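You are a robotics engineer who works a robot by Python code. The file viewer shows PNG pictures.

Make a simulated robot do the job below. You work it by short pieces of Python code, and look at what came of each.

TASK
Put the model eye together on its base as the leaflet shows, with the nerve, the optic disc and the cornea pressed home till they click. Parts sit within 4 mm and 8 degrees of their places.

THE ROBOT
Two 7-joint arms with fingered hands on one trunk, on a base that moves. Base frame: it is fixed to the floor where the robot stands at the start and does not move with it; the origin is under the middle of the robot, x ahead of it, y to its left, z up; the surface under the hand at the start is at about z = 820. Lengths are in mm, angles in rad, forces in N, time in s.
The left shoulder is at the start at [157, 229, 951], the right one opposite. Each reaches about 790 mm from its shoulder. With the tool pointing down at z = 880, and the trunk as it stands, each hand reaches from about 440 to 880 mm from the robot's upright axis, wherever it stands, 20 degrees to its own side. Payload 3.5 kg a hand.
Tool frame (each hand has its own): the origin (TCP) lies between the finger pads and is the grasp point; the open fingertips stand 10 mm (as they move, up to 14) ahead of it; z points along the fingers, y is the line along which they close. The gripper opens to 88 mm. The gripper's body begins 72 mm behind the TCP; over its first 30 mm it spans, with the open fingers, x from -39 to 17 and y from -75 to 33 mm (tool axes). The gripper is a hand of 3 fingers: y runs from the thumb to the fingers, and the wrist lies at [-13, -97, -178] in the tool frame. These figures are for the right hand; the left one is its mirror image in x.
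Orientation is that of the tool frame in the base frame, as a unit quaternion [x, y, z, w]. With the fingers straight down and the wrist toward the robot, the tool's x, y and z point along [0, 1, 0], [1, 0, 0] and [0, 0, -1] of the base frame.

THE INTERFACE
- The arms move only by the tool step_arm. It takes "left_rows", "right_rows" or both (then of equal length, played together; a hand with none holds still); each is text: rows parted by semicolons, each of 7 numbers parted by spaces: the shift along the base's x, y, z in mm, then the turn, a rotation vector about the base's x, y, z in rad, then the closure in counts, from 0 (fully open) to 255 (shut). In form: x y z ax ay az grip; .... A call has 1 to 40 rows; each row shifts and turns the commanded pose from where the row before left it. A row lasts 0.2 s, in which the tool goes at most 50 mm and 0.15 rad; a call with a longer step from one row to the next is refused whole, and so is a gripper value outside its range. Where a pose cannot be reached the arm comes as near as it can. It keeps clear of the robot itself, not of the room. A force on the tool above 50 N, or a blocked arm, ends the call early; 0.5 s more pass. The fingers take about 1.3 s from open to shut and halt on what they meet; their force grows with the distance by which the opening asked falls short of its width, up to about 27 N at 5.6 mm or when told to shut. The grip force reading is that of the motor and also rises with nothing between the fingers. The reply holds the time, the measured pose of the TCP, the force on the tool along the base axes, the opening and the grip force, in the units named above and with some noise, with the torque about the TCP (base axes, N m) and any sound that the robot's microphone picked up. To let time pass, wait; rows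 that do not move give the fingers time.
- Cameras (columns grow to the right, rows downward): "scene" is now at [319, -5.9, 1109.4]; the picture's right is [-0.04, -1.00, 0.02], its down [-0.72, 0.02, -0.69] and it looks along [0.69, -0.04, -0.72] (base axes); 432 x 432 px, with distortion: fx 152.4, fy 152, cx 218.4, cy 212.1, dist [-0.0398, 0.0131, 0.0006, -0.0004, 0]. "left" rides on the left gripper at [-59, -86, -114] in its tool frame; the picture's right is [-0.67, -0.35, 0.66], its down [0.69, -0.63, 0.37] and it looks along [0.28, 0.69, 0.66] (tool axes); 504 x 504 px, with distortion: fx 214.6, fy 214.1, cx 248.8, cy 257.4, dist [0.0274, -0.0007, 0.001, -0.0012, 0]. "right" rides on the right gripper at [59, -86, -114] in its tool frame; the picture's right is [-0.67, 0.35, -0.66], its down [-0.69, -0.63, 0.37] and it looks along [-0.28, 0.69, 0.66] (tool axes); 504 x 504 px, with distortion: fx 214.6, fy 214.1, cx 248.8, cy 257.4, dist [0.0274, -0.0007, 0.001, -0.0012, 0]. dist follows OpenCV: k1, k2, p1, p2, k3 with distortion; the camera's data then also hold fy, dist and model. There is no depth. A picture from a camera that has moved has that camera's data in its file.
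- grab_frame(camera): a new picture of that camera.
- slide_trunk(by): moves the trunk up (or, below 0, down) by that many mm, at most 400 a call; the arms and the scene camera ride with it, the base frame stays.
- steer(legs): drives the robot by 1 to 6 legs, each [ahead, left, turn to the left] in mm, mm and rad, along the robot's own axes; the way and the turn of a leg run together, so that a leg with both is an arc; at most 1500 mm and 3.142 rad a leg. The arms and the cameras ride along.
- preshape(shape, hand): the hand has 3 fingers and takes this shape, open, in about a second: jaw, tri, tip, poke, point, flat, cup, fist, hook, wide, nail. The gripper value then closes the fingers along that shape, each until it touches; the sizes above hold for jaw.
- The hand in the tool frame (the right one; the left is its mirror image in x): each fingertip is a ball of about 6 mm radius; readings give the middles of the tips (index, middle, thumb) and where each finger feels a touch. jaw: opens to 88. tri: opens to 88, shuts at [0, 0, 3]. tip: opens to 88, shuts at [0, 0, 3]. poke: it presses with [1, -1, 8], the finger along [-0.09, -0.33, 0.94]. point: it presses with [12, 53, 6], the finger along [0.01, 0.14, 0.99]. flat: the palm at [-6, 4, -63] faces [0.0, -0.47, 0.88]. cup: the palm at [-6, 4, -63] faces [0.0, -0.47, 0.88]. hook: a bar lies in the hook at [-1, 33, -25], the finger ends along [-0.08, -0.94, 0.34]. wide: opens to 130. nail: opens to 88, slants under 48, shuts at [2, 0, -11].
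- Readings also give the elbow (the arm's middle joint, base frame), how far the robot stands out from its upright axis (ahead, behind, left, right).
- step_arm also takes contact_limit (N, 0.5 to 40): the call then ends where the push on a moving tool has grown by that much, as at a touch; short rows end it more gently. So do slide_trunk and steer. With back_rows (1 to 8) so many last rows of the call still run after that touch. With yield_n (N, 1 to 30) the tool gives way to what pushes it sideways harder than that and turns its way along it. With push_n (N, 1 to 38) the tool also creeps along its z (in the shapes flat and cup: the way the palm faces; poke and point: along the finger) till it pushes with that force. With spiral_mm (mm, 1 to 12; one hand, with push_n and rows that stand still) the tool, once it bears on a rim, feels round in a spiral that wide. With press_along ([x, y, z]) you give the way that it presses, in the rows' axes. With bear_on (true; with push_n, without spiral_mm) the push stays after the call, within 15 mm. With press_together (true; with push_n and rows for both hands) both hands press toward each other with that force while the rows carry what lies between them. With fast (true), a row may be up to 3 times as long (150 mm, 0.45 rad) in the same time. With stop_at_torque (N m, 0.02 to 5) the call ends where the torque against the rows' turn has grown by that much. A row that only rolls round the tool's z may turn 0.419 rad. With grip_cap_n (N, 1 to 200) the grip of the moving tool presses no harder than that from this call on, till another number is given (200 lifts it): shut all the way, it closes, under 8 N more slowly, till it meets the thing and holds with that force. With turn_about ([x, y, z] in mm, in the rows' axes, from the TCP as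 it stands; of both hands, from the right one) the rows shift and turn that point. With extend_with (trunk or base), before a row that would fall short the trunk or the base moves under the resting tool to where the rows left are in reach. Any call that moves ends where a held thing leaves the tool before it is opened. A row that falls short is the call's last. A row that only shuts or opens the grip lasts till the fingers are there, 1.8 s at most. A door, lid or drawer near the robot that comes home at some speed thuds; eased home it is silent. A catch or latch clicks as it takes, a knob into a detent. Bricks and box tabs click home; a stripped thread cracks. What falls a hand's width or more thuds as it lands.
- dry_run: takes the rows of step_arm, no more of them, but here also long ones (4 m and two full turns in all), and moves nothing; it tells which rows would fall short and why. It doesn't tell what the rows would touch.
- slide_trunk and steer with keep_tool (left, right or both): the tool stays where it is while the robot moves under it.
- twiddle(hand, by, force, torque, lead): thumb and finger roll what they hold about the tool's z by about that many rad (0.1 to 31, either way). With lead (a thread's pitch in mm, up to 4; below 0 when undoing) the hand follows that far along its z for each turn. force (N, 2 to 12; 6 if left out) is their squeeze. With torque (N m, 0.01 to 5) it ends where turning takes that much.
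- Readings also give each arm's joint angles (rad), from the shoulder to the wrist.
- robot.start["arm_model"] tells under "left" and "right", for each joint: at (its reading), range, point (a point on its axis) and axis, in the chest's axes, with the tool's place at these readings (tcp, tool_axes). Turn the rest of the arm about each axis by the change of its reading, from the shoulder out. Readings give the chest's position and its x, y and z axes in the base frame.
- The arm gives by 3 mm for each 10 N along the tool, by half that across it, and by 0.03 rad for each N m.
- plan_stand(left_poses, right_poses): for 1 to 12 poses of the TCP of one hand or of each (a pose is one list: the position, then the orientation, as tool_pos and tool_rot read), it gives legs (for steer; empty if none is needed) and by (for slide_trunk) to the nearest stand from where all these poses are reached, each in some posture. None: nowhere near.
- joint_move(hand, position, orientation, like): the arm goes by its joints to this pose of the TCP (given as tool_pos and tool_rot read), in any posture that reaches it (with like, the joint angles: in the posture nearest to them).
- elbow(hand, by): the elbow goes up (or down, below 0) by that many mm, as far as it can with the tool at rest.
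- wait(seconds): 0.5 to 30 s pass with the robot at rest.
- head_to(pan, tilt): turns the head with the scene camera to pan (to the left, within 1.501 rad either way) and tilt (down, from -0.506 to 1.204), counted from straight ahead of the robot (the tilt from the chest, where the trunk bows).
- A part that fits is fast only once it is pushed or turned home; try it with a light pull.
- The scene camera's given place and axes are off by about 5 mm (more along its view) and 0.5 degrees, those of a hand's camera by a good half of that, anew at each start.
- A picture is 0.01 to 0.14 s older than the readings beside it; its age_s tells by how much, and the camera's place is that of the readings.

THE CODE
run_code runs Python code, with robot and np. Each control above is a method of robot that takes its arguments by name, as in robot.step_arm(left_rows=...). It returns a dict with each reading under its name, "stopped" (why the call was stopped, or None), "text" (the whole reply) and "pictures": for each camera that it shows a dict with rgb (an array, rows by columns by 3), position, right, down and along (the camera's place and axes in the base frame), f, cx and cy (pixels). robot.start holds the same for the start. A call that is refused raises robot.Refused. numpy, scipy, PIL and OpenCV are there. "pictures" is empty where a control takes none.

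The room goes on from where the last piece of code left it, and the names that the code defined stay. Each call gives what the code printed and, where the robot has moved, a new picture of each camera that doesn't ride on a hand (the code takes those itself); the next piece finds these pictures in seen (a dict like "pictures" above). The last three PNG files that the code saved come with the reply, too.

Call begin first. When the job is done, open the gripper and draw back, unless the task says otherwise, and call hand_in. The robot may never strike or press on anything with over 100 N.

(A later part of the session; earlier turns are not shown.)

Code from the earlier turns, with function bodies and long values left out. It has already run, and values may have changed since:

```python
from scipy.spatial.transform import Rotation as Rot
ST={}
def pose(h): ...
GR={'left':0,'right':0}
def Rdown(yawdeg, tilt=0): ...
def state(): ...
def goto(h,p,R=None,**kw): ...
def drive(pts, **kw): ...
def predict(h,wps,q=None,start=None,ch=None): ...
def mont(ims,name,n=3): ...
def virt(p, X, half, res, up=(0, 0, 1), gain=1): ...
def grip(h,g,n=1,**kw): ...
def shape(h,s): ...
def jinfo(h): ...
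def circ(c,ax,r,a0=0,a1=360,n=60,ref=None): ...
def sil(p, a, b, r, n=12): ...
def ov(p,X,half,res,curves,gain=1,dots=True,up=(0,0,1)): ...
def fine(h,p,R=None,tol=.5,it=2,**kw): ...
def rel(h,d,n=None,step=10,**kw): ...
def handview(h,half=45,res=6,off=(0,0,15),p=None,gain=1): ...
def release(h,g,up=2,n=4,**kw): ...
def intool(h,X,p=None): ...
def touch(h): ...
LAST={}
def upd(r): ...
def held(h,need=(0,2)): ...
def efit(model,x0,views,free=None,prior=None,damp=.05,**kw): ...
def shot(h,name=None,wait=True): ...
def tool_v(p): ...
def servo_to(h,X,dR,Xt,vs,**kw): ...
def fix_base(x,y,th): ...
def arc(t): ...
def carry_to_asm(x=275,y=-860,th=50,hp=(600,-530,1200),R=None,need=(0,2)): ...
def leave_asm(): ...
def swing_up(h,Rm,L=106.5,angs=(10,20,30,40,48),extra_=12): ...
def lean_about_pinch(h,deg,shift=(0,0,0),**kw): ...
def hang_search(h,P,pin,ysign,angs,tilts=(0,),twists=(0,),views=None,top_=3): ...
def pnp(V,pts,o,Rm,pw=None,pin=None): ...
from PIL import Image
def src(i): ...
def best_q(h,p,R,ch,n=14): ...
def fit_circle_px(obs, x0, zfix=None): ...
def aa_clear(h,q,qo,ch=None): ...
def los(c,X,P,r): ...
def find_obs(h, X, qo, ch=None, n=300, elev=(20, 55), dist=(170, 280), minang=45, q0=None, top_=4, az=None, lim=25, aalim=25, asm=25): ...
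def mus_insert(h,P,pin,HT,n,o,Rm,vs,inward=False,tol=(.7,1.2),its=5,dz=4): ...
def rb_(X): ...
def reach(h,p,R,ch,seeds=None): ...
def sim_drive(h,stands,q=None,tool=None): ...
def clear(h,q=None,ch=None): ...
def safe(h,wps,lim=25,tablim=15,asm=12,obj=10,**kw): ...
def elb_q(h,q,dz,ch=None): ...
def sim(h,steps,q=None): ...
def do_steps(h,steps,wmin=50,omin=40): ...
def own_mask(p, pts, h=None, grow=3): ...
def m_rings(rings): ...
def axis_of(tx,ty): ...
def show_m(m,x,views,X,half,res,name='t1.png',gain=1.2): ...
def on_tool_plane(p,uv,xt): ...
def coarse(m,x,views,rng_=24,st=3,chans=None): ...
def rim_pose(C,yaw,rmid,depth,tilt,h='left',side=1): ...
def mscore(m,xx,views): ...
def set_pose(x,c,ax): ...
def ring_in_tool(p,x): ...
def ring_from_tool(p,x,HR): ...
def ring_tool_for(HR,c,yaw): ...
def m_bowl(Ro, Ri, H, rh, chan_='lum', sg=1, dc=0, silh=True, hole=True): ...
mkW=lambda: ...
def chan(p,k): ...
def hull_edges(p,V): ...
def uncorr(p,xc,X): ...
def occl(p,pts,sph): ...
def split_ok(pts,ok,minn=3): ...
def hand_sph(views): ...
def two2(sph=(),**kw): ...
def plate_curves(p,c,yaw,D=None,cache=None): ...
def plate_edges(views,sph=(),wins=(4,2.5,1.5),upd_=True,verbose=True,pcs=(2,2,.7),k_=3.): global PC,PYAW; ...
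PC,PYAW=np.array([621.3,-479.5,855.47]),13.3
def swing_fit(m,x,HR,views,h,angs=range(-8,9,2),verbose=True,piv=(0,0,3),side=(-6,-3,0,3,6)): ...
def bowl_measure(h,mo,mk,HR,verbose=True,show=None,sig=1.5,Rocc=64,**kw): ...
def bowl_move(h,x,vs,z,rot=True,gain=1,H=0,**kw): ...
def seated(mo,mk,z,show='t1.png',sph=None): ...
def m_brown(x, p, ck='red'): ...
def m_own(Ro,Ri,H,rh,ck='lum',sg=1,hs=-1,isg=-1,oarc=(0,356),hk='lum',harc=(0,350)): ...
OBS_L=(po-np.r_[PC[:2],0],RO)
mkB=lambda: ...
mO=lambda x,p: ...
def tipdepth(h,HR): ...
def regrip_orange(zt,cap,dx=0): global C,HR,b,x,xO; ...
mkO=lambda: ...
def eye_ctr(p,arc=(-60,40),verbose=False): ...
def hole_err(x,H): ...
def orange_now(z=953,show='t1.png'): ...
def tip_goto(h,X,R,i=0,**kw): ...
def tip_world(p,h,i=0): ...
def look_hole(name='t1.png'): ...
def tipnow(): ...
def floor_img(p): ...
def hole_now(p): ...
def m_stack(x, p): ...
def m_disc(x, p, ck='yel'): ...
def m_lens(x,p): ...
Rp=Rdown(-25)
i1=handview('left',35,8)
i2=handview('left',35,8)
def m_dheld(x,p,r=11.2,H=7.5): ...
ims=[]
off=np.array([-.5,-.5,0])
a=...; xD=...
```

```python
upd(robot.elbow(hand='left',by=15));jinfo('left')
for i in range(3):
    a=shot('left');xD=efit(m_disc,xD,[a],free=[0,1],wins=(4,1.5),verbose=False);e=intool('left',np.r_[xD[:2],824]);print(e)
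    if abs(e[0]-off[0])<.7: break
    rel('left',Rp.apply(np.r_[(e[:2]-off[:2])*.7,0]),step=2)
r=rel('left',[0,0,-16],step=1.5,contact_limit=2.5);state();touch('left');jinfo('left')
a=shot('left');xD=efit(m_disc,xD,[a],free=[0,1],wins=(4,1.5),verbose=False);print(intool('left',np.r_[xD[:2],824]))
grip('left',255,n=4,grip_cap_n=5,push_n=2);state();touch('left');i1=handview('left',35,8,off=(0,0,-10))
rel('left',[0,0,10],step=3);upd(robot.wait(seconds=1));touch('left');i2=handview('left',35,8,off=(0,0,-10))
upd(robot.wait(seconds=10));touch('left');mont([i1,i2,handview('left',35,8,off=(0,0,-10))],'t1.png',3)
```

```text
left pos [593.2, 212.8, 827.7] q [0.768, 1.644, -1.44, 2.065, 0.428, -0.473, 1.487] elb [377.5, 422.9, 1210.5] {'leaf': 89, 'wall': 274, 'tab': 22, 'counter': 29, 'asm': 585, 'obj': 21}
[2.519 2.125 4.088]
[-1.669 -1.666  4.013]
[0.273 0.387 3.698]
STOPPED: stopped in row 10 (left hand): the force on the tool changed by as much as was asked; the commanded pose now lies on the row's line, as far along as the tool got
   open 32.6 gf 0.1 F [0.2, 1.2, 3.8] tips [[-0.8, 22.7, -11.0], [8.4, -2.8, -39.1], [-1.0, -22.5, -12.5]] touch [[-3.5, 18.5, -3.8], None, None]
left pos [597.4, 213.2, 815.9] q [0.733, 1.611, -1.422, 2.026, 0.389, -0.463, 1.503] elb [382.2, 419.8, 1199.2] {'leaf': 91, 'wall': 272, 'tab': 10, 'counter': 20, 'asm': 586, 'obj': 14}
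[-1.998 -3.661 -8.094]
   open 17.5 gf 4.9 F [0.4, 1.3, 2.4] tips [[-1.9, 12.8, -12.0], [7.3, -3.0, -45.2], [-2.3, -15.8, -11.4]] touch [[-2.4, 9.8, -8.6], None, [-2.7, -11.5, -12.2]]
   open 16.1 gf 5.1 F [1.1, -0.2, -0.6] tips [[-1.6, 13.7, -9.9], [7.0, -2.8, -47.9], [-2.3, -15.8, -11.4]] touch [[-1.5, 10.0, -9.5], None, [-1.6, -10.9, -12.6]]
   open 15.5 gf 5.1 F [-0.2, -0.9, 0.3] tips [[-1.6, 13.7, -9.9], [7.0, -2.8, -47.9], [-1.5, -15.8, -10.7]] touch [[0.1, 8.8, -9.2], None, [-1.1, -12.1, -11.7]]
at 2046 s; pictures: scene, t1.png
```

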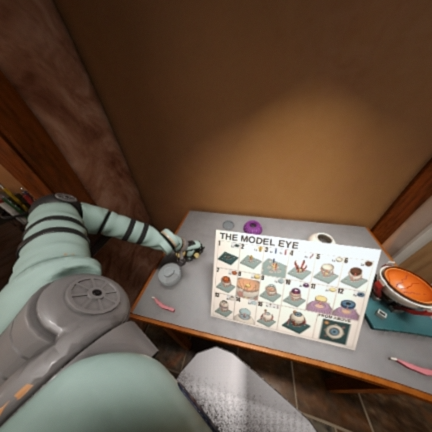

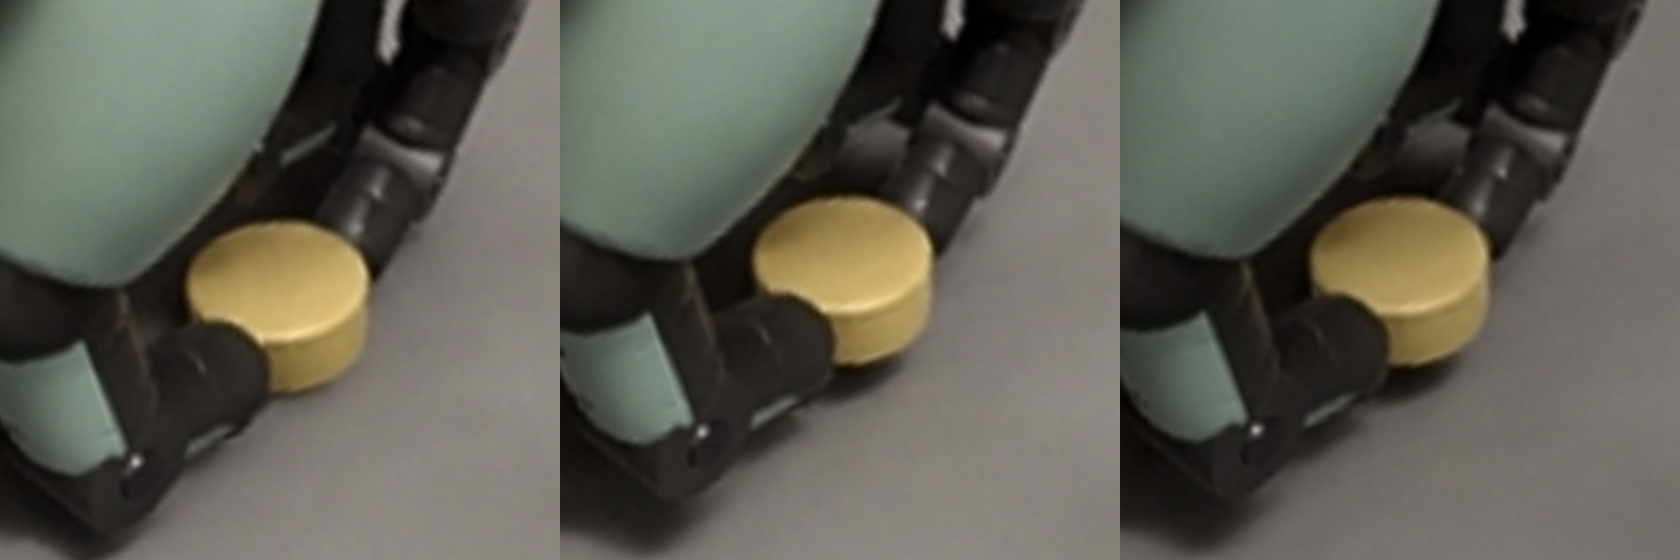

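```python
safe('left',[([610,215,900],Rp),([640,190,1050],Rp),([660,110,1160],Rp)],step=25,lim=15,tablim=5,obj=5);held('left')
carry_to_asm(x=290,y=-875,th=38,hp=(700,-480,1080),R=Rdown(-10))
Rp=Rdown(-10);w,q=predict('left',[([800,-520,1020],Rp),([800,-520,816],Rp)]);print(w)
```

```text
open 16.8 gf 4.6 F [0.0, -0.5, 0.0] tips [[-3.2, 13.3, -11.5], [7.0, -2.8, -47.9], [-2.1, -15.4, -12.0]] touch [[-1.9, 8.6, -11.8], None, [-1.8, -10.8, -11.3]]
base [118.4, -709.1, -0.271] stopped None out [522.0, 253.0, 582.0, 514.0]
   open 16.8 gf 4.7 F [-0.2, 0.5, 0.1] tips [[-3.2, 13.3, -11.5], [7.0, -2.8, -47.9], [-2.1, -15.4, -12.0]] touch [[-2.6, 9.4, -11.1], None, [-1.8, -11.1, -12.0]]
base [290.3, -872.4, 0.671] stopped None out [604.0, 265.0, 427.0, 517.0]
   open 16.8 gf 4.9 F [-0.3, -0.5, -0.8] tips [[-3.2, 13.3, -11.5], [7.0, -2.8, -47.9], [-2.1, -15.4, -12.0]] touch [[-2.9, 8.8, -11.4], None, [-1.6, -11.4, -11.8]]
left pos [697.2, -477.5, 1078.1] q [1.613, 0.878, -1.241, 1.543, 1.873, -1.155, 0.518] elb [323.6, -385.0, 1243.4] {'leaf': 129, 'wall': 249, 'tab': 273, 'counter': 751, 'asm': 116, 'obj': 228}
{'leaf': 89, 'wall': 147, 'tab': 9, 'counter': 771, 'asm': -8, 'obj': 98, 'err': 0.001}
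at 2072 s; pictures: scene
```

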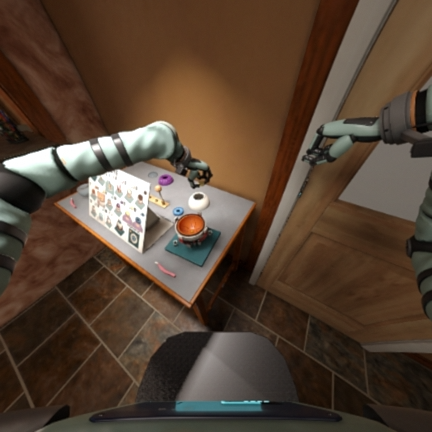

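```python
for X,yw in [((835,-510),15),((835,-520),25),((850,-510),10),((820,-530),25)]:
    w,q=predict('left',[([*X,1020],Rdown(yw)),([*X,816],Rdown(yw))]);print(X,yw,w,q.round(2))
    if w['asm']>15 and w['err']<.005: break
Rp=Rdown(yw);safe('left',[([*X,1030],Rp),([*X,832],Rp)],tablim=5,step=20);held('left');jinfo('left')
r=rel('left',[0,0,-19],step=1.5,contact_limit=2);state();touch('left');print(pose('left')[0])
GR['left']=200;release('left',160,up=0,n=4);rel('left',[0,0,30],step=5)
a=shot('left');xD=efit(m_disc,np.r_[X[0],X[1],827.5,11.2,820.3],[a],free=[0,1],wins=(8,4,1.5));show_m(m_disc,xD,[a],np.r_[X,824],30,8)
safe('left',[([*X,1040],Rp),([520,-520,1160],Rdown(10,10))],asm=5)
```

```text
(835, -510) 15 {'leaf': 125, 'wall': 114, 'tab': 10, 'counter': 772, 'asm': 6, 'obj': 100, 'err': 0.039} [ 1.4  -0.12 -1.4   0.12  1.59 -0.66  0.35]
(835, -520) 25 {'leaf': 140, 'wall': 117, 'tab': 11, 'counter': 774, 'asm': 16, 'obj': 105, 'err': 0.031} [ 1.42 -0.14 -1.51  0.16  1.45 -0.71  0.76]
(850, -510) 10 {'leaf': 129, 'wall': 99, 'tab': -4, 'counter': 774, 'asm': -9, 'obj': 104, 'err': 0.143} [ 1.39  0.06 -1.59  0.46  1.62 -0.63  0.48]
(820, -530) 25 {'leaf': 131, 'wall': 133, 'tab': 9, 'counter': 772, 'asm': 15, 'obj': 113, 'err': 0.001} [ 1.42 -0.   -1.58  0.47  1.32 -0.78  1.04]
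   open 16.8 gf 5.2 F [-0.3, -0.1, -0.1] tips [[-3.2, 13.3, -11.5], [7.0, -2.8, -47.9], [-2.1, -15.4, -12.0]] touch [[-2.2, 10.3, -11.1], None, [-1.3, -11.8, -12.2]]
left pos [819.0, -531.0, 831.7] q [1.449, 0.091, -1.564, 0.656, 1.265, -0.857, 1.176] elb [455.0, -539.1, 1114.6] {'leaf': 138, 'wall': 136, 'tab': 27, 'counter': 904, 'asm': 28, 'obj': 112}
STOPPED: stopped in row 13 (left hand): the force on the tool changed by as much as was asked; the commanded pose now lies on the row's line, as far along as the tool got
   open 16.0 gf 5.4 F [0.0, -0.2, 2.3] tips [[-3.2, 13.3, -11.5], [7.0, -2.8, -47.9], [-2.1, -15.4, -12.0]] touch [[-3.8, 9.1, -8.9], None, [-2.4, -11.0, -11.6]]
[ 821.3 -529.2  814. ]
fit [ 820.76 -528.96  827.5    11.2   820.3 ] n 55 med 0.15 sd [0.11 0.1 ]
at 2090 s; pictures: scene, t1.png
```

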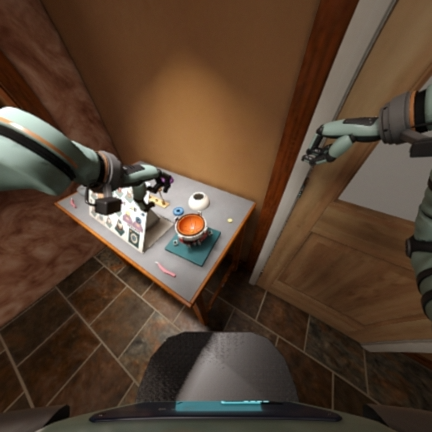

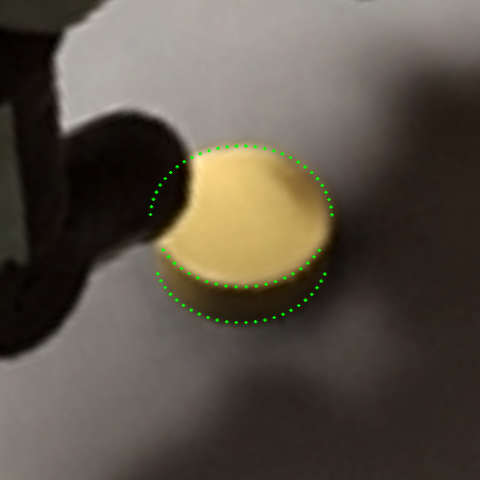

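```python
shape('left','fist');drive([('t',50)]);fix_base(285,-865,50)
po,RO=OBS_L[0]+np.r_[PC[:2],0],OBS_L[1];safe('left',[(po+[-30,-30,110],RO),(po,RO)]);jinfo('left')
shape('right','jaw');grip('right',172,n=3);Rp=Rdown(58)
safe('right',[([700,-560,1100],Rdown(70,5)),(np.r_[PC[:2],1000],Rp)]);vs=two2([(np.r_[PC[:2],939],63)])
servo_to('right',tool_v(vs[1])[0],Rot.identity(),np.r_[PC[:2]-Rp.apply([-1.5,0,0])[:2],935],vs,step=6,check=False,contact_limit=2)
vs=two2([(np.r_[PC[:2],939],63)]);print(tool_v(vs[1])[0]-np.r_[PC[:2],0])
r=servo_to('right',tool_v(vs[1])[0],Rot.identity(),np.r_[PC[:2]-Rp.apply([-1.5,0,0])[:2],910],vs,step=2,check=False,contact_limit=1.5)
vs=two2([(np.r_[PC[:2],939],63)]);print(tool_v(vs[1])[0]-np.r_[PC[:2],0]);touch('right');jinfo('right')
mont([ov(vs[1],np.r_[PC[:2],910],60,5.5,[circ(np.r_[PC[:2],899.5],[0,0,1],3.5,n=12)],gain=1.3),virt(vs[0],np.r_[PC[:2],950],82.5,4,gain=1.5)[0]],'t1.png',2)
```

```text
base [283.5, -874.2, 0.874] stopped None out [454.0, 256.0, 543.0, 517.0]
left pos [473.6, -399.0, 1005.0] q [0.963, 1.421, -1.227, 2.035, 0.813, 0.234, 0.344] elb [18.6, -403.3, 1181.9] {'leaf': 72, 'wall': 475, 'tab': 171, 'counter': 703, 'asm': 94, 'obj': 279}
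plate [ 623.39 -477.01   13.09] corr [ 0.4  0.1 -1.1  0.1 -0.1 -1.   0.8 -0.1  0.7  0.4  1.3  0.5]
plate [ 623.38 -476.46   13.19] corr [ 0.4  0.3 -1.1 -0.  -0.4 -0.9  1.2 -0.1  0.3  0.6  1.3  1.1]
[ -0.398  -1.208 934.963]
STOPPED: stopped in row 13 (right hand): the force on the tool changed by as much as was asked; the commanded pose now lies on the row's line, as far along as the tool got
plate [ 623.22 -476.56   13.24] corr [ 0.5  0.4 -1.1  0.  -0.3 -1.   1.5 -0.2  0.2  0.9  0.9  1.4]
[ -2.454   1.781 913.9  ]
   open 27.9 gf 0.0 F [-0.1, -0.4, -0.2] tips [[4.7, 20.3, 3.4], [-8.8, 20.0, 2.8], [0.2, -21.6, 3.0]] touch [None, [-8.7, 49.5, -27.8], [2.7, -24.7, 9.8]]
right pos [619.4, -475.4, 912.6] q [0.939, 0.314, -0.803, 1.679, 0.934, -1.887, 1.543] elb [682.6, -823.3, 1010.0] {'leaf': 103, 'wall': 200, 'tab': 107, 'counter': 880, 'asm': -22, 'obj': 146}
at 2109 s; pictures: scene, t1.png
```

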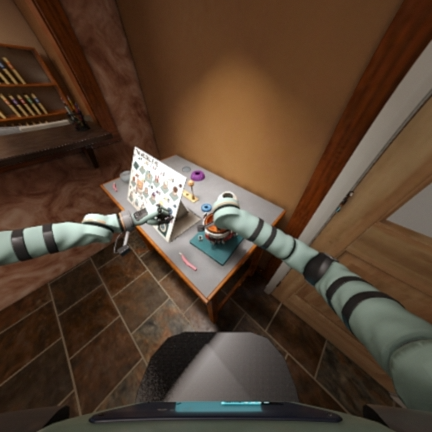

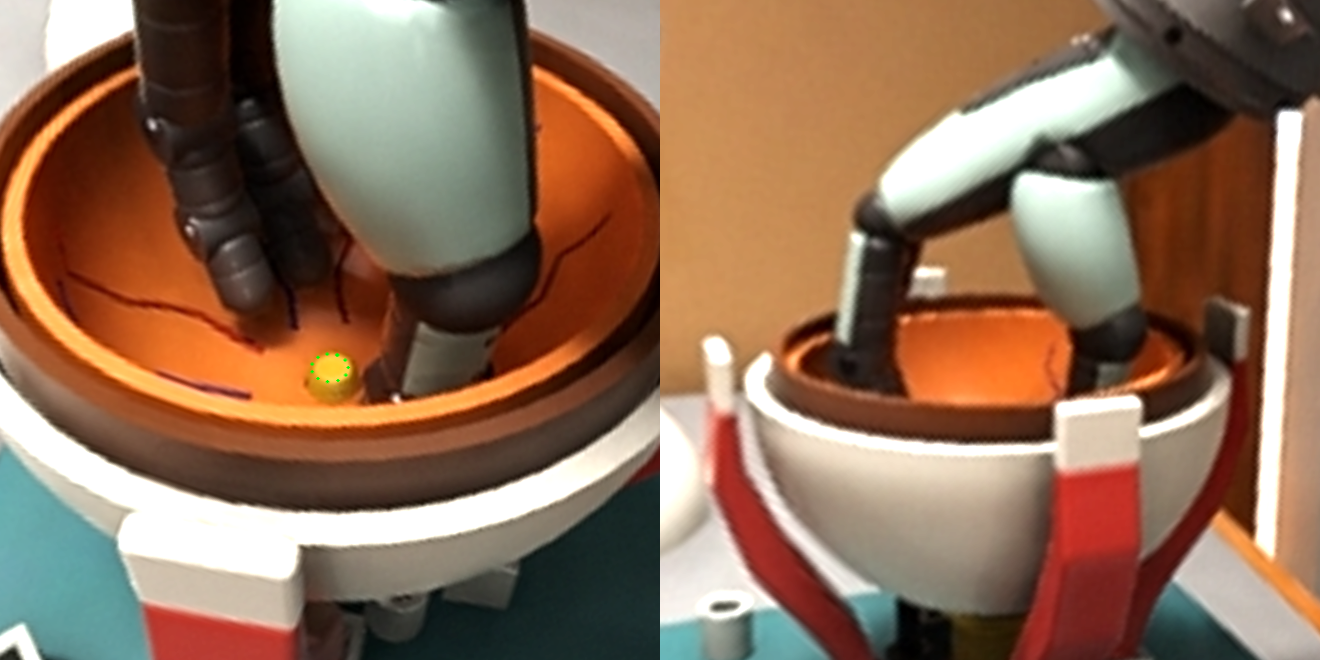

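```python
grip('right',200,n=2);rel('right',[0,0,70],step=6,contact_limit=3);grip('right',165,n=2)
off=np.array([-2,-.5,0])
safe('right',[(np.r_[PC[:2],1020],Rp),([815,-525,1010],Rp),(np.r_[xD[:2],850]-Rp.apply(off),Rp)],asm=0)
for i,z in enumerate((840,836)):
    b=shot('right');xD=efit(m_disc,xD,[b],free=[0,1],wins=(6,3,1.5),verbose=False);print(intool('right',np.r_[xD[:2],824]));goto('right',np.r_[xD[:2],z]-Rp.apply(off),Rp,step=3,check=False)
grip('right',178,n=2)
r=rel('right',[0,0,-9],step=1.2,contact_limit=2.5);state();touch('right');print(pose('right')[0])
grip('right',255,n=4,grip_cap_n=4,push_n=2.5);state();touch('right');print(pose('right')[0]);i1=handview('right',35,8)
rel('right',[0,0,8],step=2.5);touch('right');i2=handview('right',35,8)
mont([i1,i2],'t1.png',2)
```

```text
[-0.283 -3.105 26.994]
[-3.61   0.292 16.199]
STOPPED: stopped in row 7 (right hand): the force on the tool changed by as much as was asked; the commanded pose now lies on the row's line, as far along as the tool got
   open 27.2 gf 0.0 F [0.2, -1.2, 2.6] tips [[4.7, 19.4, 3.8], [-9.0, 18.4, 2.6], [-0.2, -19.9, 2.0]] touch [[8.6, 20.0, 9.9], None, None]
[ 819.  -530.2  830.2]
   open 16.9 gf 3.6 F [0.7, 0.6, 1.8] tips [[6.5, 12.2, 3.0], [-8.7, 13.2, 2.8], [0.0, -16.4, 3.1]] touch [[5.8, 9.3, 5.5], [-7.0, 10.0, 3.1], [0.3, -11.9, 2.3]]
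[ 818.9 -530.   830. ]
   open 16.4 gf 4.1 F [0.0, -0.7, -0.7] tips [[4.8, 12.6, 3.7], [-8.7, 13.2, 2.8], [1.1, -16.7, 1.9]] touch [[4.2, 8.8, 4.2], [-6.5, 8.7, 2.5], [0.7, -10.9, 1.9]]
at 2128 s; pictures: scene, t1.png
```

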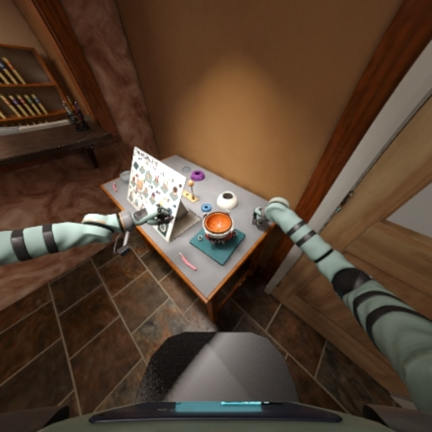

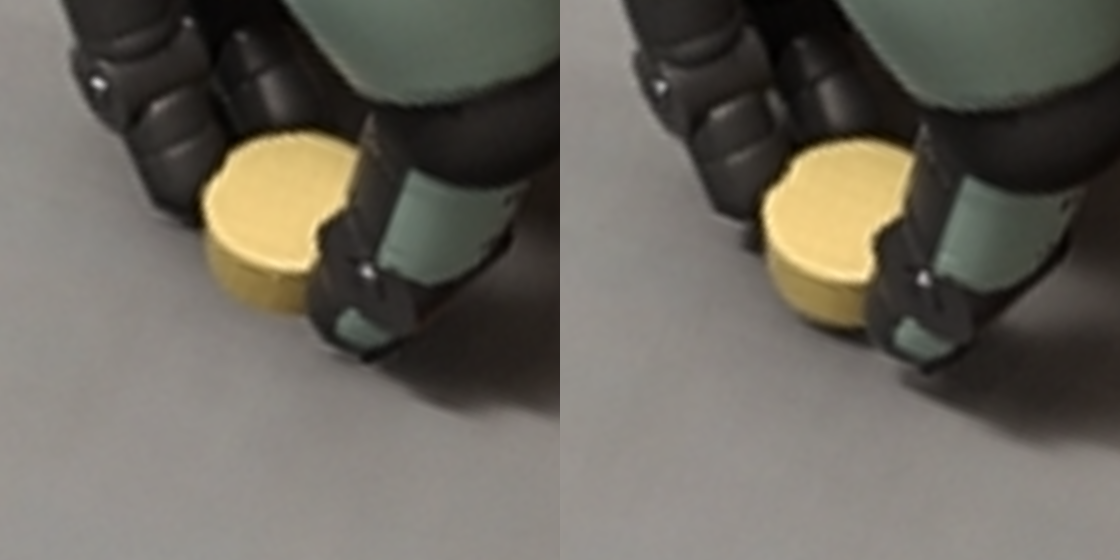

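```python
def m_dheldR(x,p,r=11.2,H=7.5):
    ax=axis_of(x[3],x[4]);c=np.array(x[:3]);v=p['position']-c;v=v-ax*(v@ax)
    if p['cam']=='right': return [(circ(c,ax,r,145,260,20,v),'yel',1),(circ(c-ax*H,ax,r,-75,5,14,v),'yel',1),(circ(c,ax,r-.3,-70,10,14,v),'lum',0)]
    return [(circ(c-ax*H,ax,r,-50,50,14,v),'yel',1),(circ(c,ax,r,140,220,14,v),'yel',1)]
def disc_meas(use_obs=False,show=None):
    vs=two2([(np.r_[PC[:2],939],63)],verbose=False);b=vs[1];pp,RR=tool_v(b);x0=np.r_[pp+RR.apply(DT),0,0]
    x=efit(m_dheldR,x0,[b]+([vs[0]] if use_obs else []),free=[0,1,2],wins=(4,2,1.5),verbose=False,gmin=2.5,prior=lambda x:np.tile((x[:3]-x0[:3])*[.03,.03,.25],4),damp=0)
    print('disc top',(x[:3]-np.r_[PC[:2],0]).round(1),'in tool',ring_in_tool(b,x)[0].round(1),'eye',(eye_ctr(b,arc=(-60,20))-PC[:2]).round(1),end=' ');touch('right')
    if show: mont([ov(b,(x[:3]+np.r_[PC[:2],899])/2 if x[2]<935 else x[:3],35,8,[c[0] for c in m_dheldR(x,b)]+[circ(np.r_[PC[:2],899.5],[0,0,1],3.5,n=12)],gain=1.3),ov(vs[0],x[:3],35,8,[c[0] for c in m_dheldR(x,vs[0])],gain=1.6)],show,2)
    return x,vs
DT=np.array([-1.5,-1,2.3])
safe('right',[([815,-525,985],Rp),(np.r_[PC[:2]-Rp.apply(DT)[:2],990],Rp),(np.r_[PC[:2]-Rp.apply(DT)[:2],972],Rp)],step=35,asm=-5)
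x,vs=disc_meas(show='t1.png')
bowl_move('right',x,vs,928,rot=False,step=8,contact_limit=2)
x,vs=disc_meas(show='t2.png')
```

```text
disc top [  3.2  -1.6 969.5] in tool [-3.2  0.5  1.8] eye [ 0.4 -0.1]    open 15.6 gf 4.0 F [-0.2, 0.4, -0.2] tips [[5.2, 11.3, 3.9], [-9.1, 14.5, 3.2], [1.1, -15.5, 2.9]] touch [[3.0, 8.7, 5.0], [-8.0, 9.1, 3.0], [-0.3, -10.9, 3.0]]
disc top [  0.1   1.5 928.5] in tool [-3.1 -1.2  2.1] eye [ 0.3 -0.3]    open 16.6 gf 3.0 F [0.1, -0.5, -0.5] tips [[5.0, 12.1, 2.5], [-9.1, 14.5, 3.2], [-1.2, -15.6, 2.2]] touch [[3.6, 9.5, 3.4], [-7.6, 8.6, 3.4], [-1.5, -11.1, 1.8]]
at 2134 s; pictures: scene, t1.png, t2.png
```

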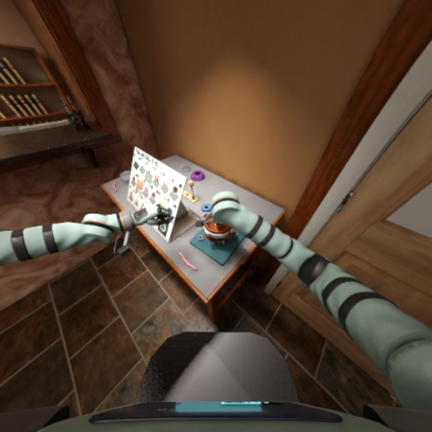

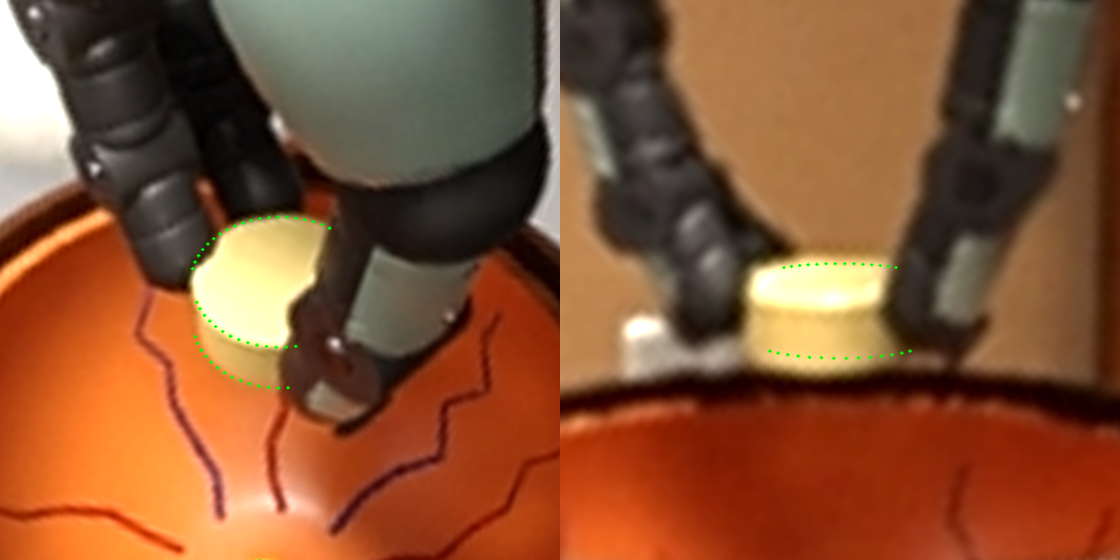

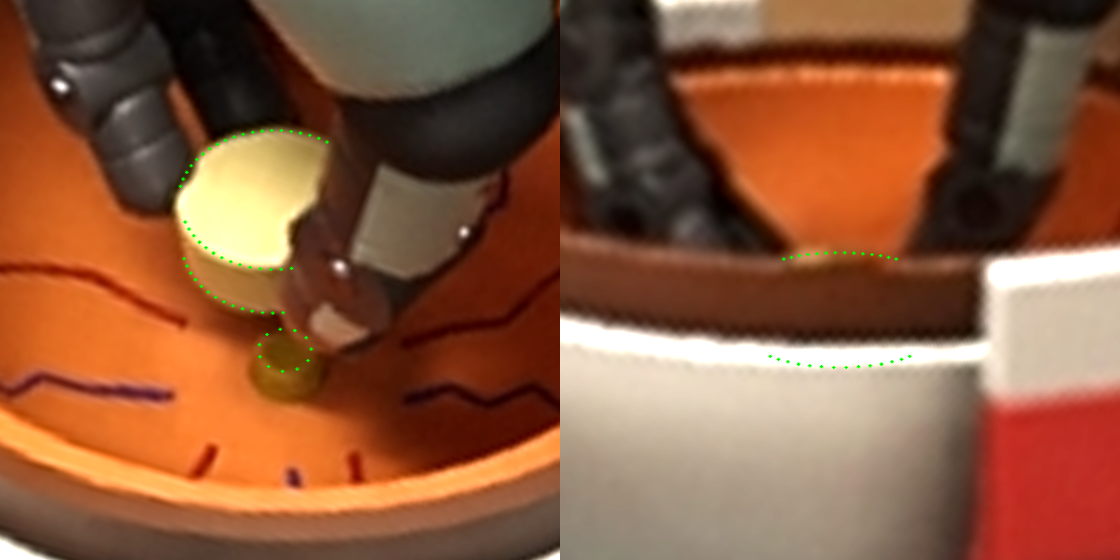

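```python
xs=x.copy();xs[1]+=.5
bowl_move('right',xs,vs,914,rot=False,step=3,gain=.8,contact_limit=1.8)
x,vs=disc_meas();xs=x.copy();xs[1]+=.5
r=bowl_move('right',xs,vs,905,rot=False,step=1.2,gain=.6,contact_limit=1.8)
x,vs=disc_meas(show='t1.png');print(pose('right')[0])
```

```text
disc top [ -1.1  -2.1 916.3] in tool [-2.5 -2.2  1.7] eye [ 0.4 -0.4]    open 17.1 gf 2.9 F [-1.0, 0.6, 0.0] tips [[5.0, 12.1, 2.5], [-9.3, 12.4, 3.1], [0.5, -16.5, 1.8]] touch [[3.5, 7.7, 3.8], [-8.7, 9.9, 3.6], [-1.2, -11.9, 2.3]]
STOPPED: stopped in row 10 (right hand): the force on the tool changed by as much as was asked; the commanded pose now lies on the row's line, as far along as the tool got
disc top [  2.1  -0.1 905.3] in tool [-5.7 -0.6  4.5] eye [ 0.6 -0.3]    open 17.2 gf 2.7 F [-0.2, -0.2, 0.0] tips [[5.6, 11.7, 3.0], [-9.3, 12.4, 3.1], [0.0, -16.5, 1.7]] touch [[1.4, 8.5, 2.8], [-7.5, 9.3, 3.4], [0.5, -12.2, 1.8]]
[ 620.  -473.4  909.4]
at 2139 s; pictures: scene, t1.png
```

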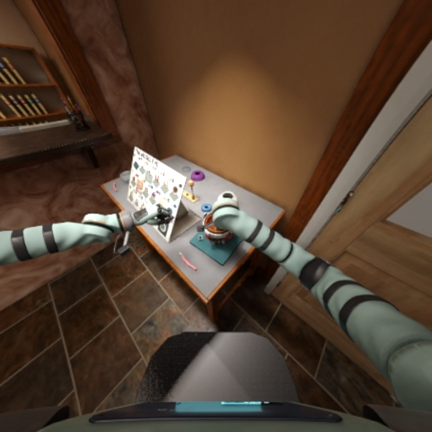

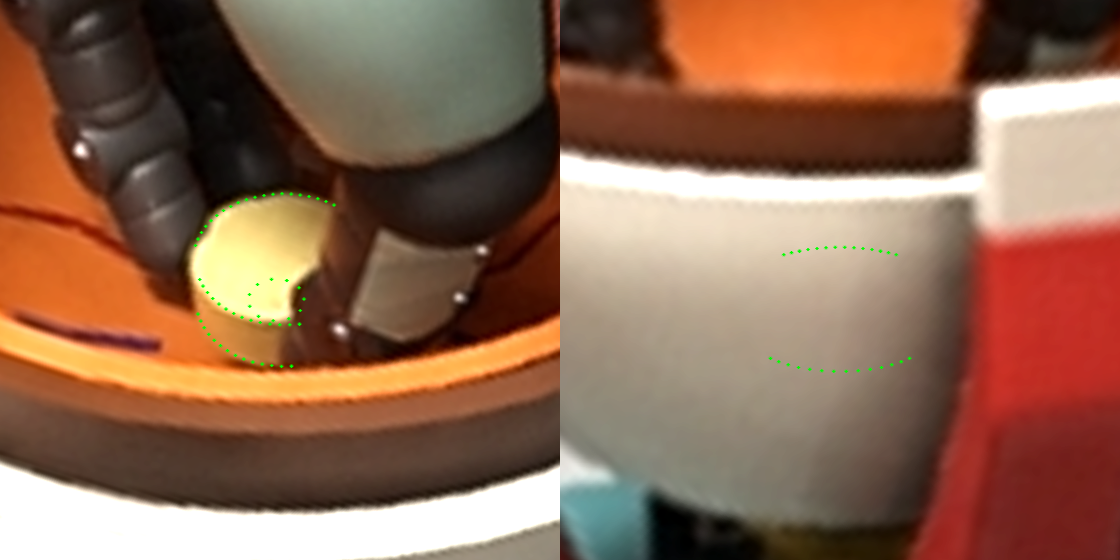

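```python
import inspect
print(pose('right'), ST['right_opening'] if 'right_opening' in ST else [k for k in ST if k.startswith('right')])
GR['right']=205;r=release('right',185,up=2,n=4);print(r['stopped'],r.get('heard'));touch('right')
r=rel('right',[0,0,12],step=3,contact_limit=3);print(r['stopped']);touch('right')
```

```text
(array([ 620. , -473.4,  909.4]), Rotation.from_matrix(array([[-0.849,  0.529,  0.003],
                            [ 0.529,  0.849, -0.003],
                            [-0.004, -0.001, -1.   ]]))) 17.2
None None
   open 22.1 gf 0.1 F [-1.1, 0.2, -0.6] tips [[4.6, 15.3, 3.4], [-9.8, 16.6, 3.7], [0.2, -18.6, 2.3]] touch [None, [-10.7, 46.6, -26.5], None]
None
   open 21.8 gf 0.1 F [0.2, 0.2, -0.3] tips [[4.6, 15.3, 3.4], [-8.8, 16.6, 3.2], [0.2, -18.6, 2.3]] touch None
at 2142 s; pictures: scene
```

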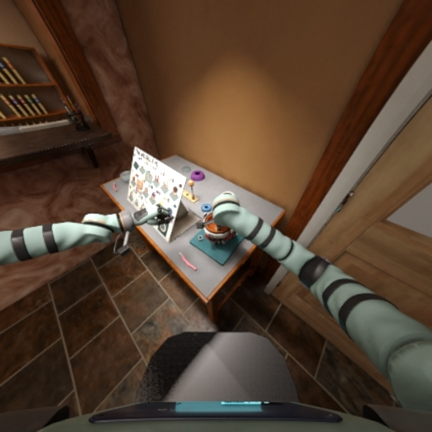

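```python
r=rel('right',[0,0,25],step=5,contact_limit=3);print(r['stopped']);touch('right')
vs=look_hole('t1.png')
print(DT)
```

```text
None
   open 23.9 gf 0.0 F [0.2, 0.1, 0.3] tips [[5.1, 17.7, 3.0], [-9.6, 19.3, 3.3], [-0.5, -18.7, 2.2]] touch None
[-1.5 -1.   2.3]
at 2144 s; pictures: scene, t1.png
```

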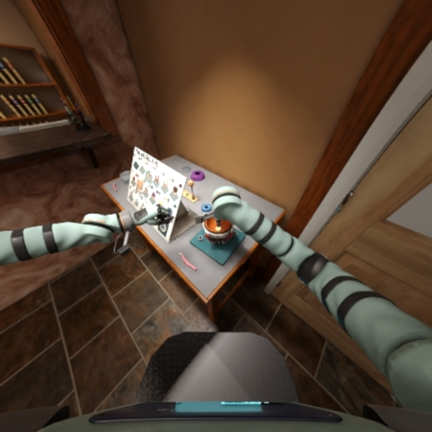

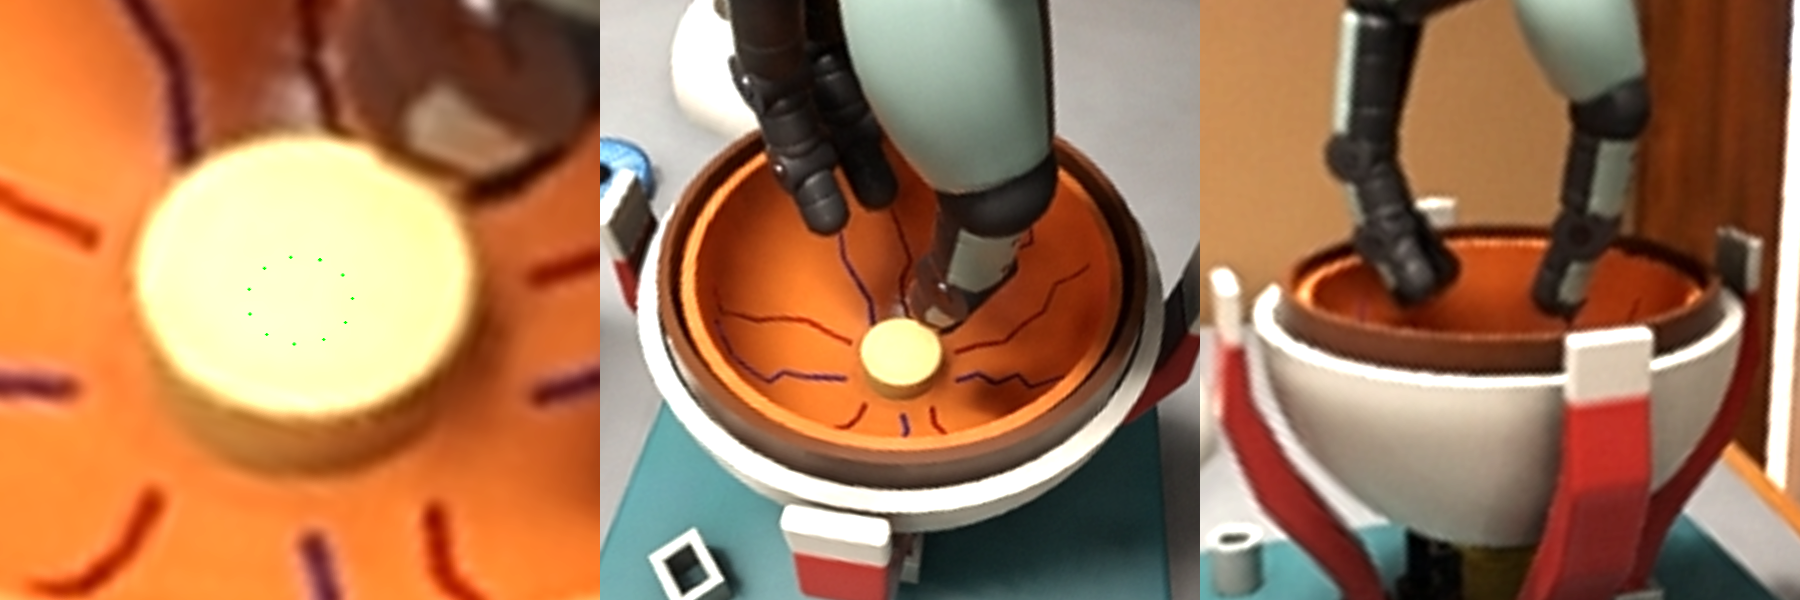

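```python
v1=vs[1]
def m_dfree(x,p,r=11.2,H=7.5):
    ax=axis_of(x[3],x[4]);c=np.array(x[:3]);v=p['position']-c;v=v-ax*(v@ax)
    return [(circ(c,ax,r,100,260,24,v),'yel',1),(circ(c-ax*H,ax,r,-60,60,18,v),'yel',1),(circ(c,ax,r-.3,-70,70,18,v),'lum',0)]
r=rel('right',[0,0,30],step=10);p,_=pose('right')
print(p)
safe('right',[(np.r_[p[:2],985],Rdown(118))],asm=3)
vs=two2([(np.r_[PC[:2],939],63)],verbose=False);v2=vs[1]
x=efit(m_dfree,np.r_[PC[:2],905,0,0],[v1,v2],wins=(4,2,1.5),verbose=True,gmin=2.5)
print((x[:3]-np.r_[PC[:2],0]).round(1),x[3:], eye_ctr(v1)-PC[:2],eye_ctr(v2)-PC[:2])
mont([ov(v,x[:3],25,12,[c[0] for c in m_dfree(x,v)],gain=1.1) for v in (v1,v2)]+[virt(v2,np.r_[PC[:2],925],75,4,gain=1.2)[0]],'t1.png',3)
```

```text
[ 619.6 -475.1  977.1]
fit [ 623.26 -477.04  902.67    0.11    1.63] n 89 med 0.12 sd [0.13 0.13 0.27 0.9  0.9 ]
[ -0.4   0.1 902.7] [0.107 1.63 ] [0.059 0.547] [-0.249  0.692]
at 2147 s; pictures: scene, t1.png
```

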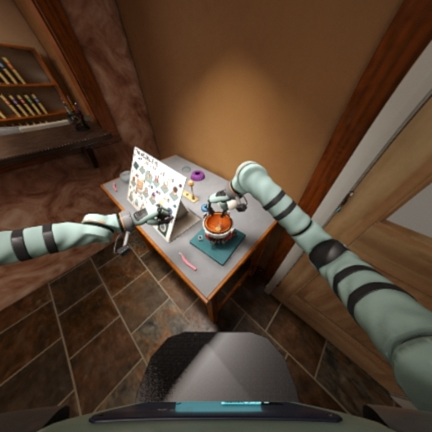

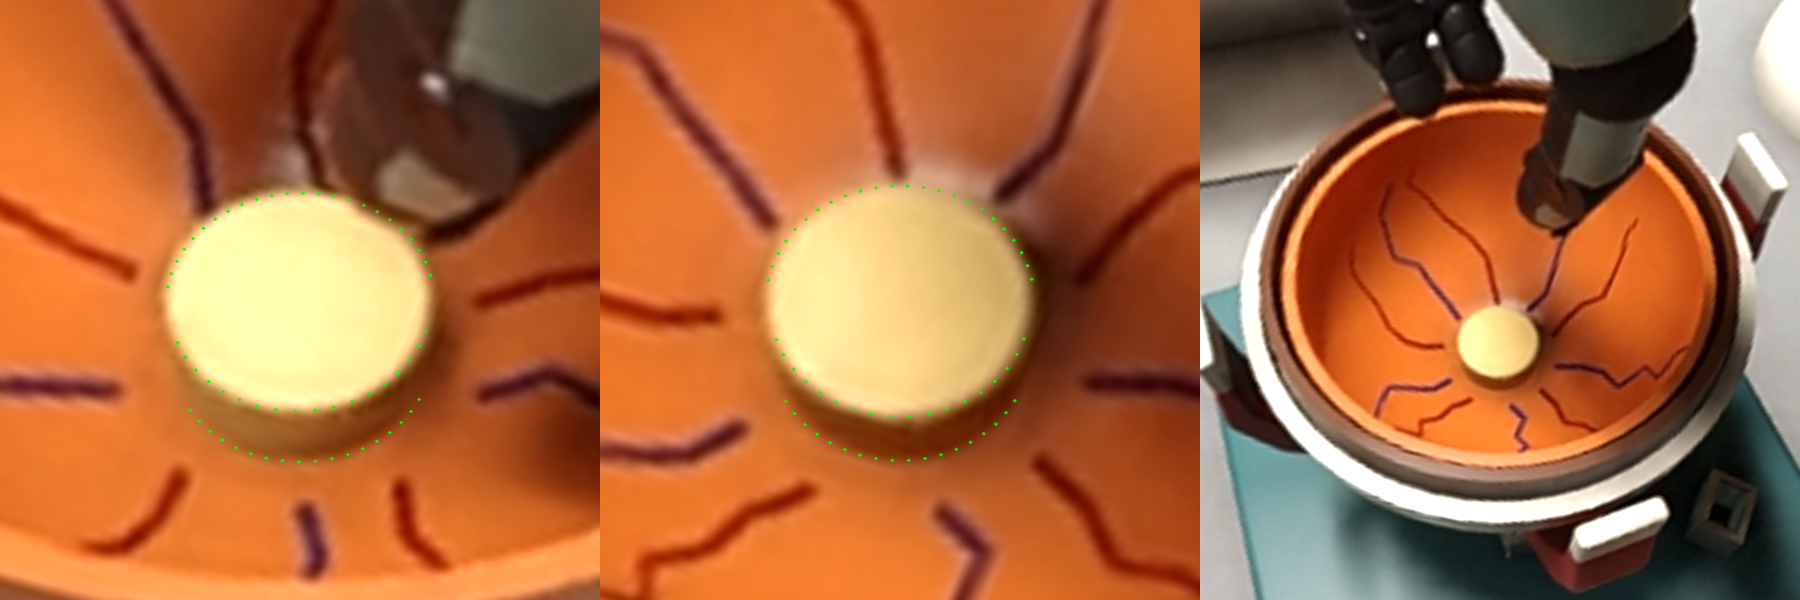

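```python
safe('right',[(np.r_[PC[:2],1000],Rdown(58))],asm=3)
shape('right','poke');Rk=Rdown(58,-8)
print(ST['right_fingertips'])
r=tip_goto('right',np.r_[PC[:2],965],Rk);print(r['stopped'])
r=tip_goto('right',np.r_[PC[:2],925],Rk,step=8,contact_limit=3);print(r['stopped'])
tw,vs,t=tipnow()
mont([virt(vs[1],np.r_[PC[:2],915],60,5,gain=1.2)[0],virt(vs[0],np.r_[PC[:2],950],75,4,gain=1.5)[0]],'t1.png',2)
```

```text
[[1.1, 3.9, 4.0], [-8.6, -2.5, -34.4], [10.2, 1.0, -31.6]]
None
None
tip [  1.3  -0.5 924.6] touch None F [-0.1, -0.5, 0.1]
at 2155 s; pictures: scene, t1.png
```

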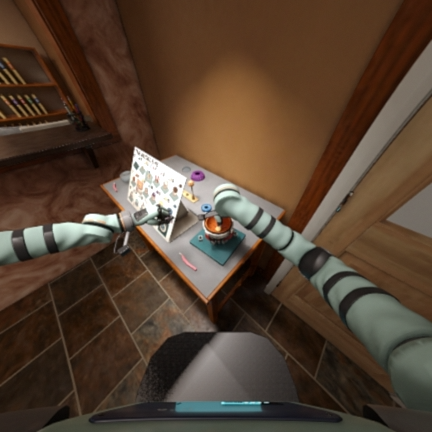

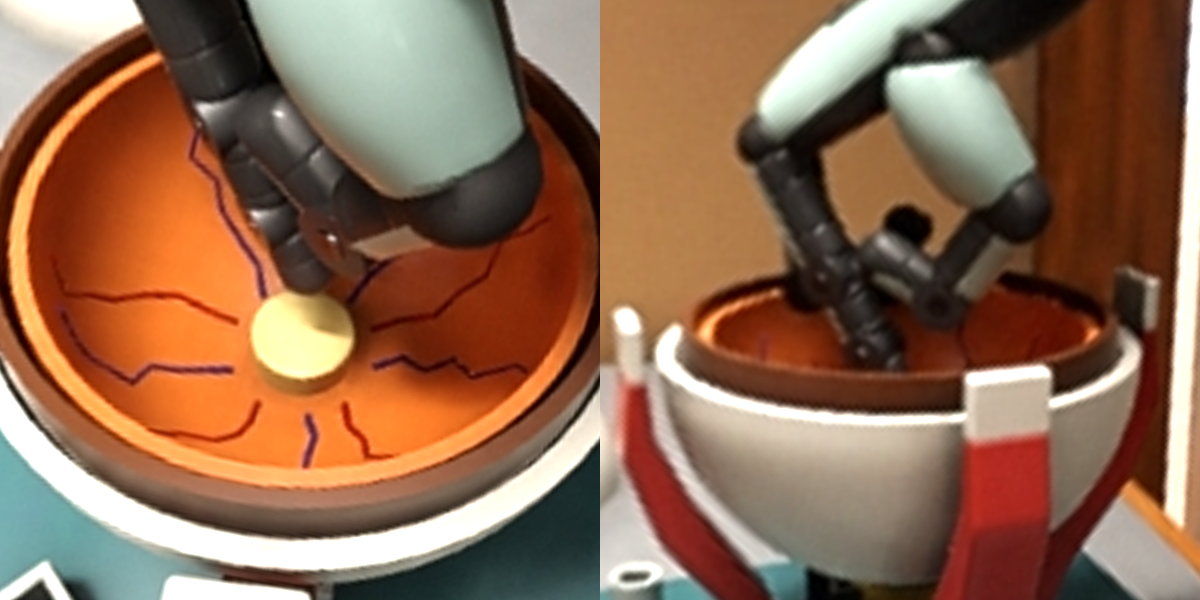

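```python
r=rel('right',[-1.3,0.5,-11],step=3,contact_limit=2.5);print(r['stopped'],r.get('heard'))
tw,vs,t=tipnow()
r=rel('right',[-tw[0]*.7,-tw[1]*.7,-8],step=1,contact_limit=2);print(r['stopped'],r.get('heard'));touch('right')
tw,vs,t=tipnow()
mont([virt(vs[1],np.r_[PC[:2],910],35,8,gain=1.2)[0],virt(vs[0],np.r_[PC[:2],950],75,4,gain=1.5)[0]],'t1.png',2)
```

```text
None None
tip [ -0.5  -0.1 913.4] touch None F [-0.1, -0.2, -0.6]
STOPPED: stopped in row 6 (right hand): the force on the tool changed by as much as was asked; the commanded pose now lies on the row's line, as far along as the tool got
stopped in row 6 (right hand): the force on the tool changed by as much as was asked; the commanded pose now lies on the row's line, as far along as the tool got None
   open 0.2 gf 0.0 F [1.5, 0.2, 1.6] tips [[2.1, -0.4, 2.8], [-7.8, -3.5, -39.9], [5.9, -2.9, -35.3]] touch [[4.3, 3.5, 8.6], None, None]
tip [  1.1   0.9 909. ] touch [4.4, 3.8, 9.2] F [0.3, -0.1, 2.5]
Traceback (most recent call last):
  File "code273", line 5, in <module>
    mont([virt(vs[1],np.r_[PC[:2],910],35,8,gain=1.2)[0],virt(vs[0],np.r_[PC[:2],950],75,4,gain=1.5)[0]],'t1.png',2)
    ~~~~^^^^^^^^^^^^^^^^^^^^^^^^^^^^^^^^^^^^^^^^^^^^^^^^^^^^^^^^^^^^^^^^^^^^^^^^^^^^^^^^^^^^^^^^^^^^^^^^^^^^^^^^^^^^
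  File "code21", line 21, in mont
    Image.fromarray(np.vstack([np.hstack(ims[i:i+n]) for i in range(0,len(ims),n)])).save(name)
                               ~~~~~~~~~^^^^^^^^^^^^
ValueError: all the input array dimensions except for the concatenation axis must match exactly, but along dimension 0, the array at index 0 has size 560 and the array at index 1 has size 600
at 2159 s; pictures: scene
```

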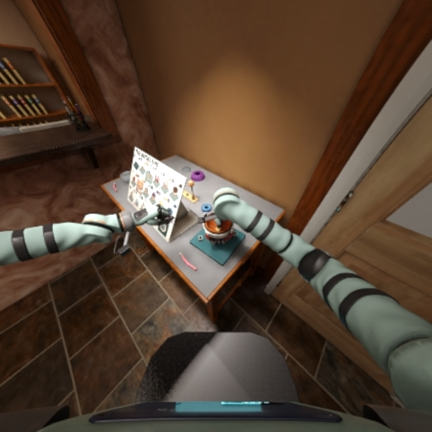

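```python
for i in range(5):
    r=rel('right',[0,0,-2],step=1,contact_limit=4);h=r.get('heard');r2=state()
    print(i,pose('right')[0],ST['right_contact_force'],h,r2.get('heard'),ST['right_fingertips'][0],LAST.get('right_touch'))
    if h or r2.get('heard') or ST['right_contact_force'][2]>12: break
tw,vs,t=tipnow()
mont([virt(vs[1],np.r_[PC[:2],910],37.5,8,gain=1.2)[0],virt(vs[0],np.r_[PC[:2],950],75,4,gain=1.5)[0]],'t1.png',2)
```

```text
0 [ 625.  -476.5  911.6] [1.0, 0.9, 3.8] None None [1.3, -2.8, 2.4] [[4.2, 2.0, 8.0], None, None]
STOPPED: stopped in row 2 (right hand): the force on the tool changed by as much as was asked; the commanded pose now lies on the row's line, as far along as the tool got
1 [ 624.8 -477.6  913.8] [0.2, -1.0, 3.7] None None [1.5, 1.0, 2.4] [[4.3, 3.9, 8.6], None, None]
2 [ 624.7 -477.3  912.8] [0.8, -0.1, 5.6] None None [1.1, -0.2, 2.3] [[3.9, 3.4, 8.2], None, None]
STOPPED: stopped in row 2 (right hand): the force on the tool changed by as much as was asked; the commanded pose now lies on the row's line, as far along as the tool got
  >> {'heard': 'snap'}
3 [ 625.9 -477.1  914.2] [-0.4, -0.7, 4.2] snap None [1.7, -0.2, 3.0] [[4.6, 4.1, 9.1], None, None]
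tip [  2.9   1.4 911.9] touch [4.1, 3.2, 9.1] F [-1.8, -2.4, 5.0]
at 2165 s; pictures: scene, t1.png
```

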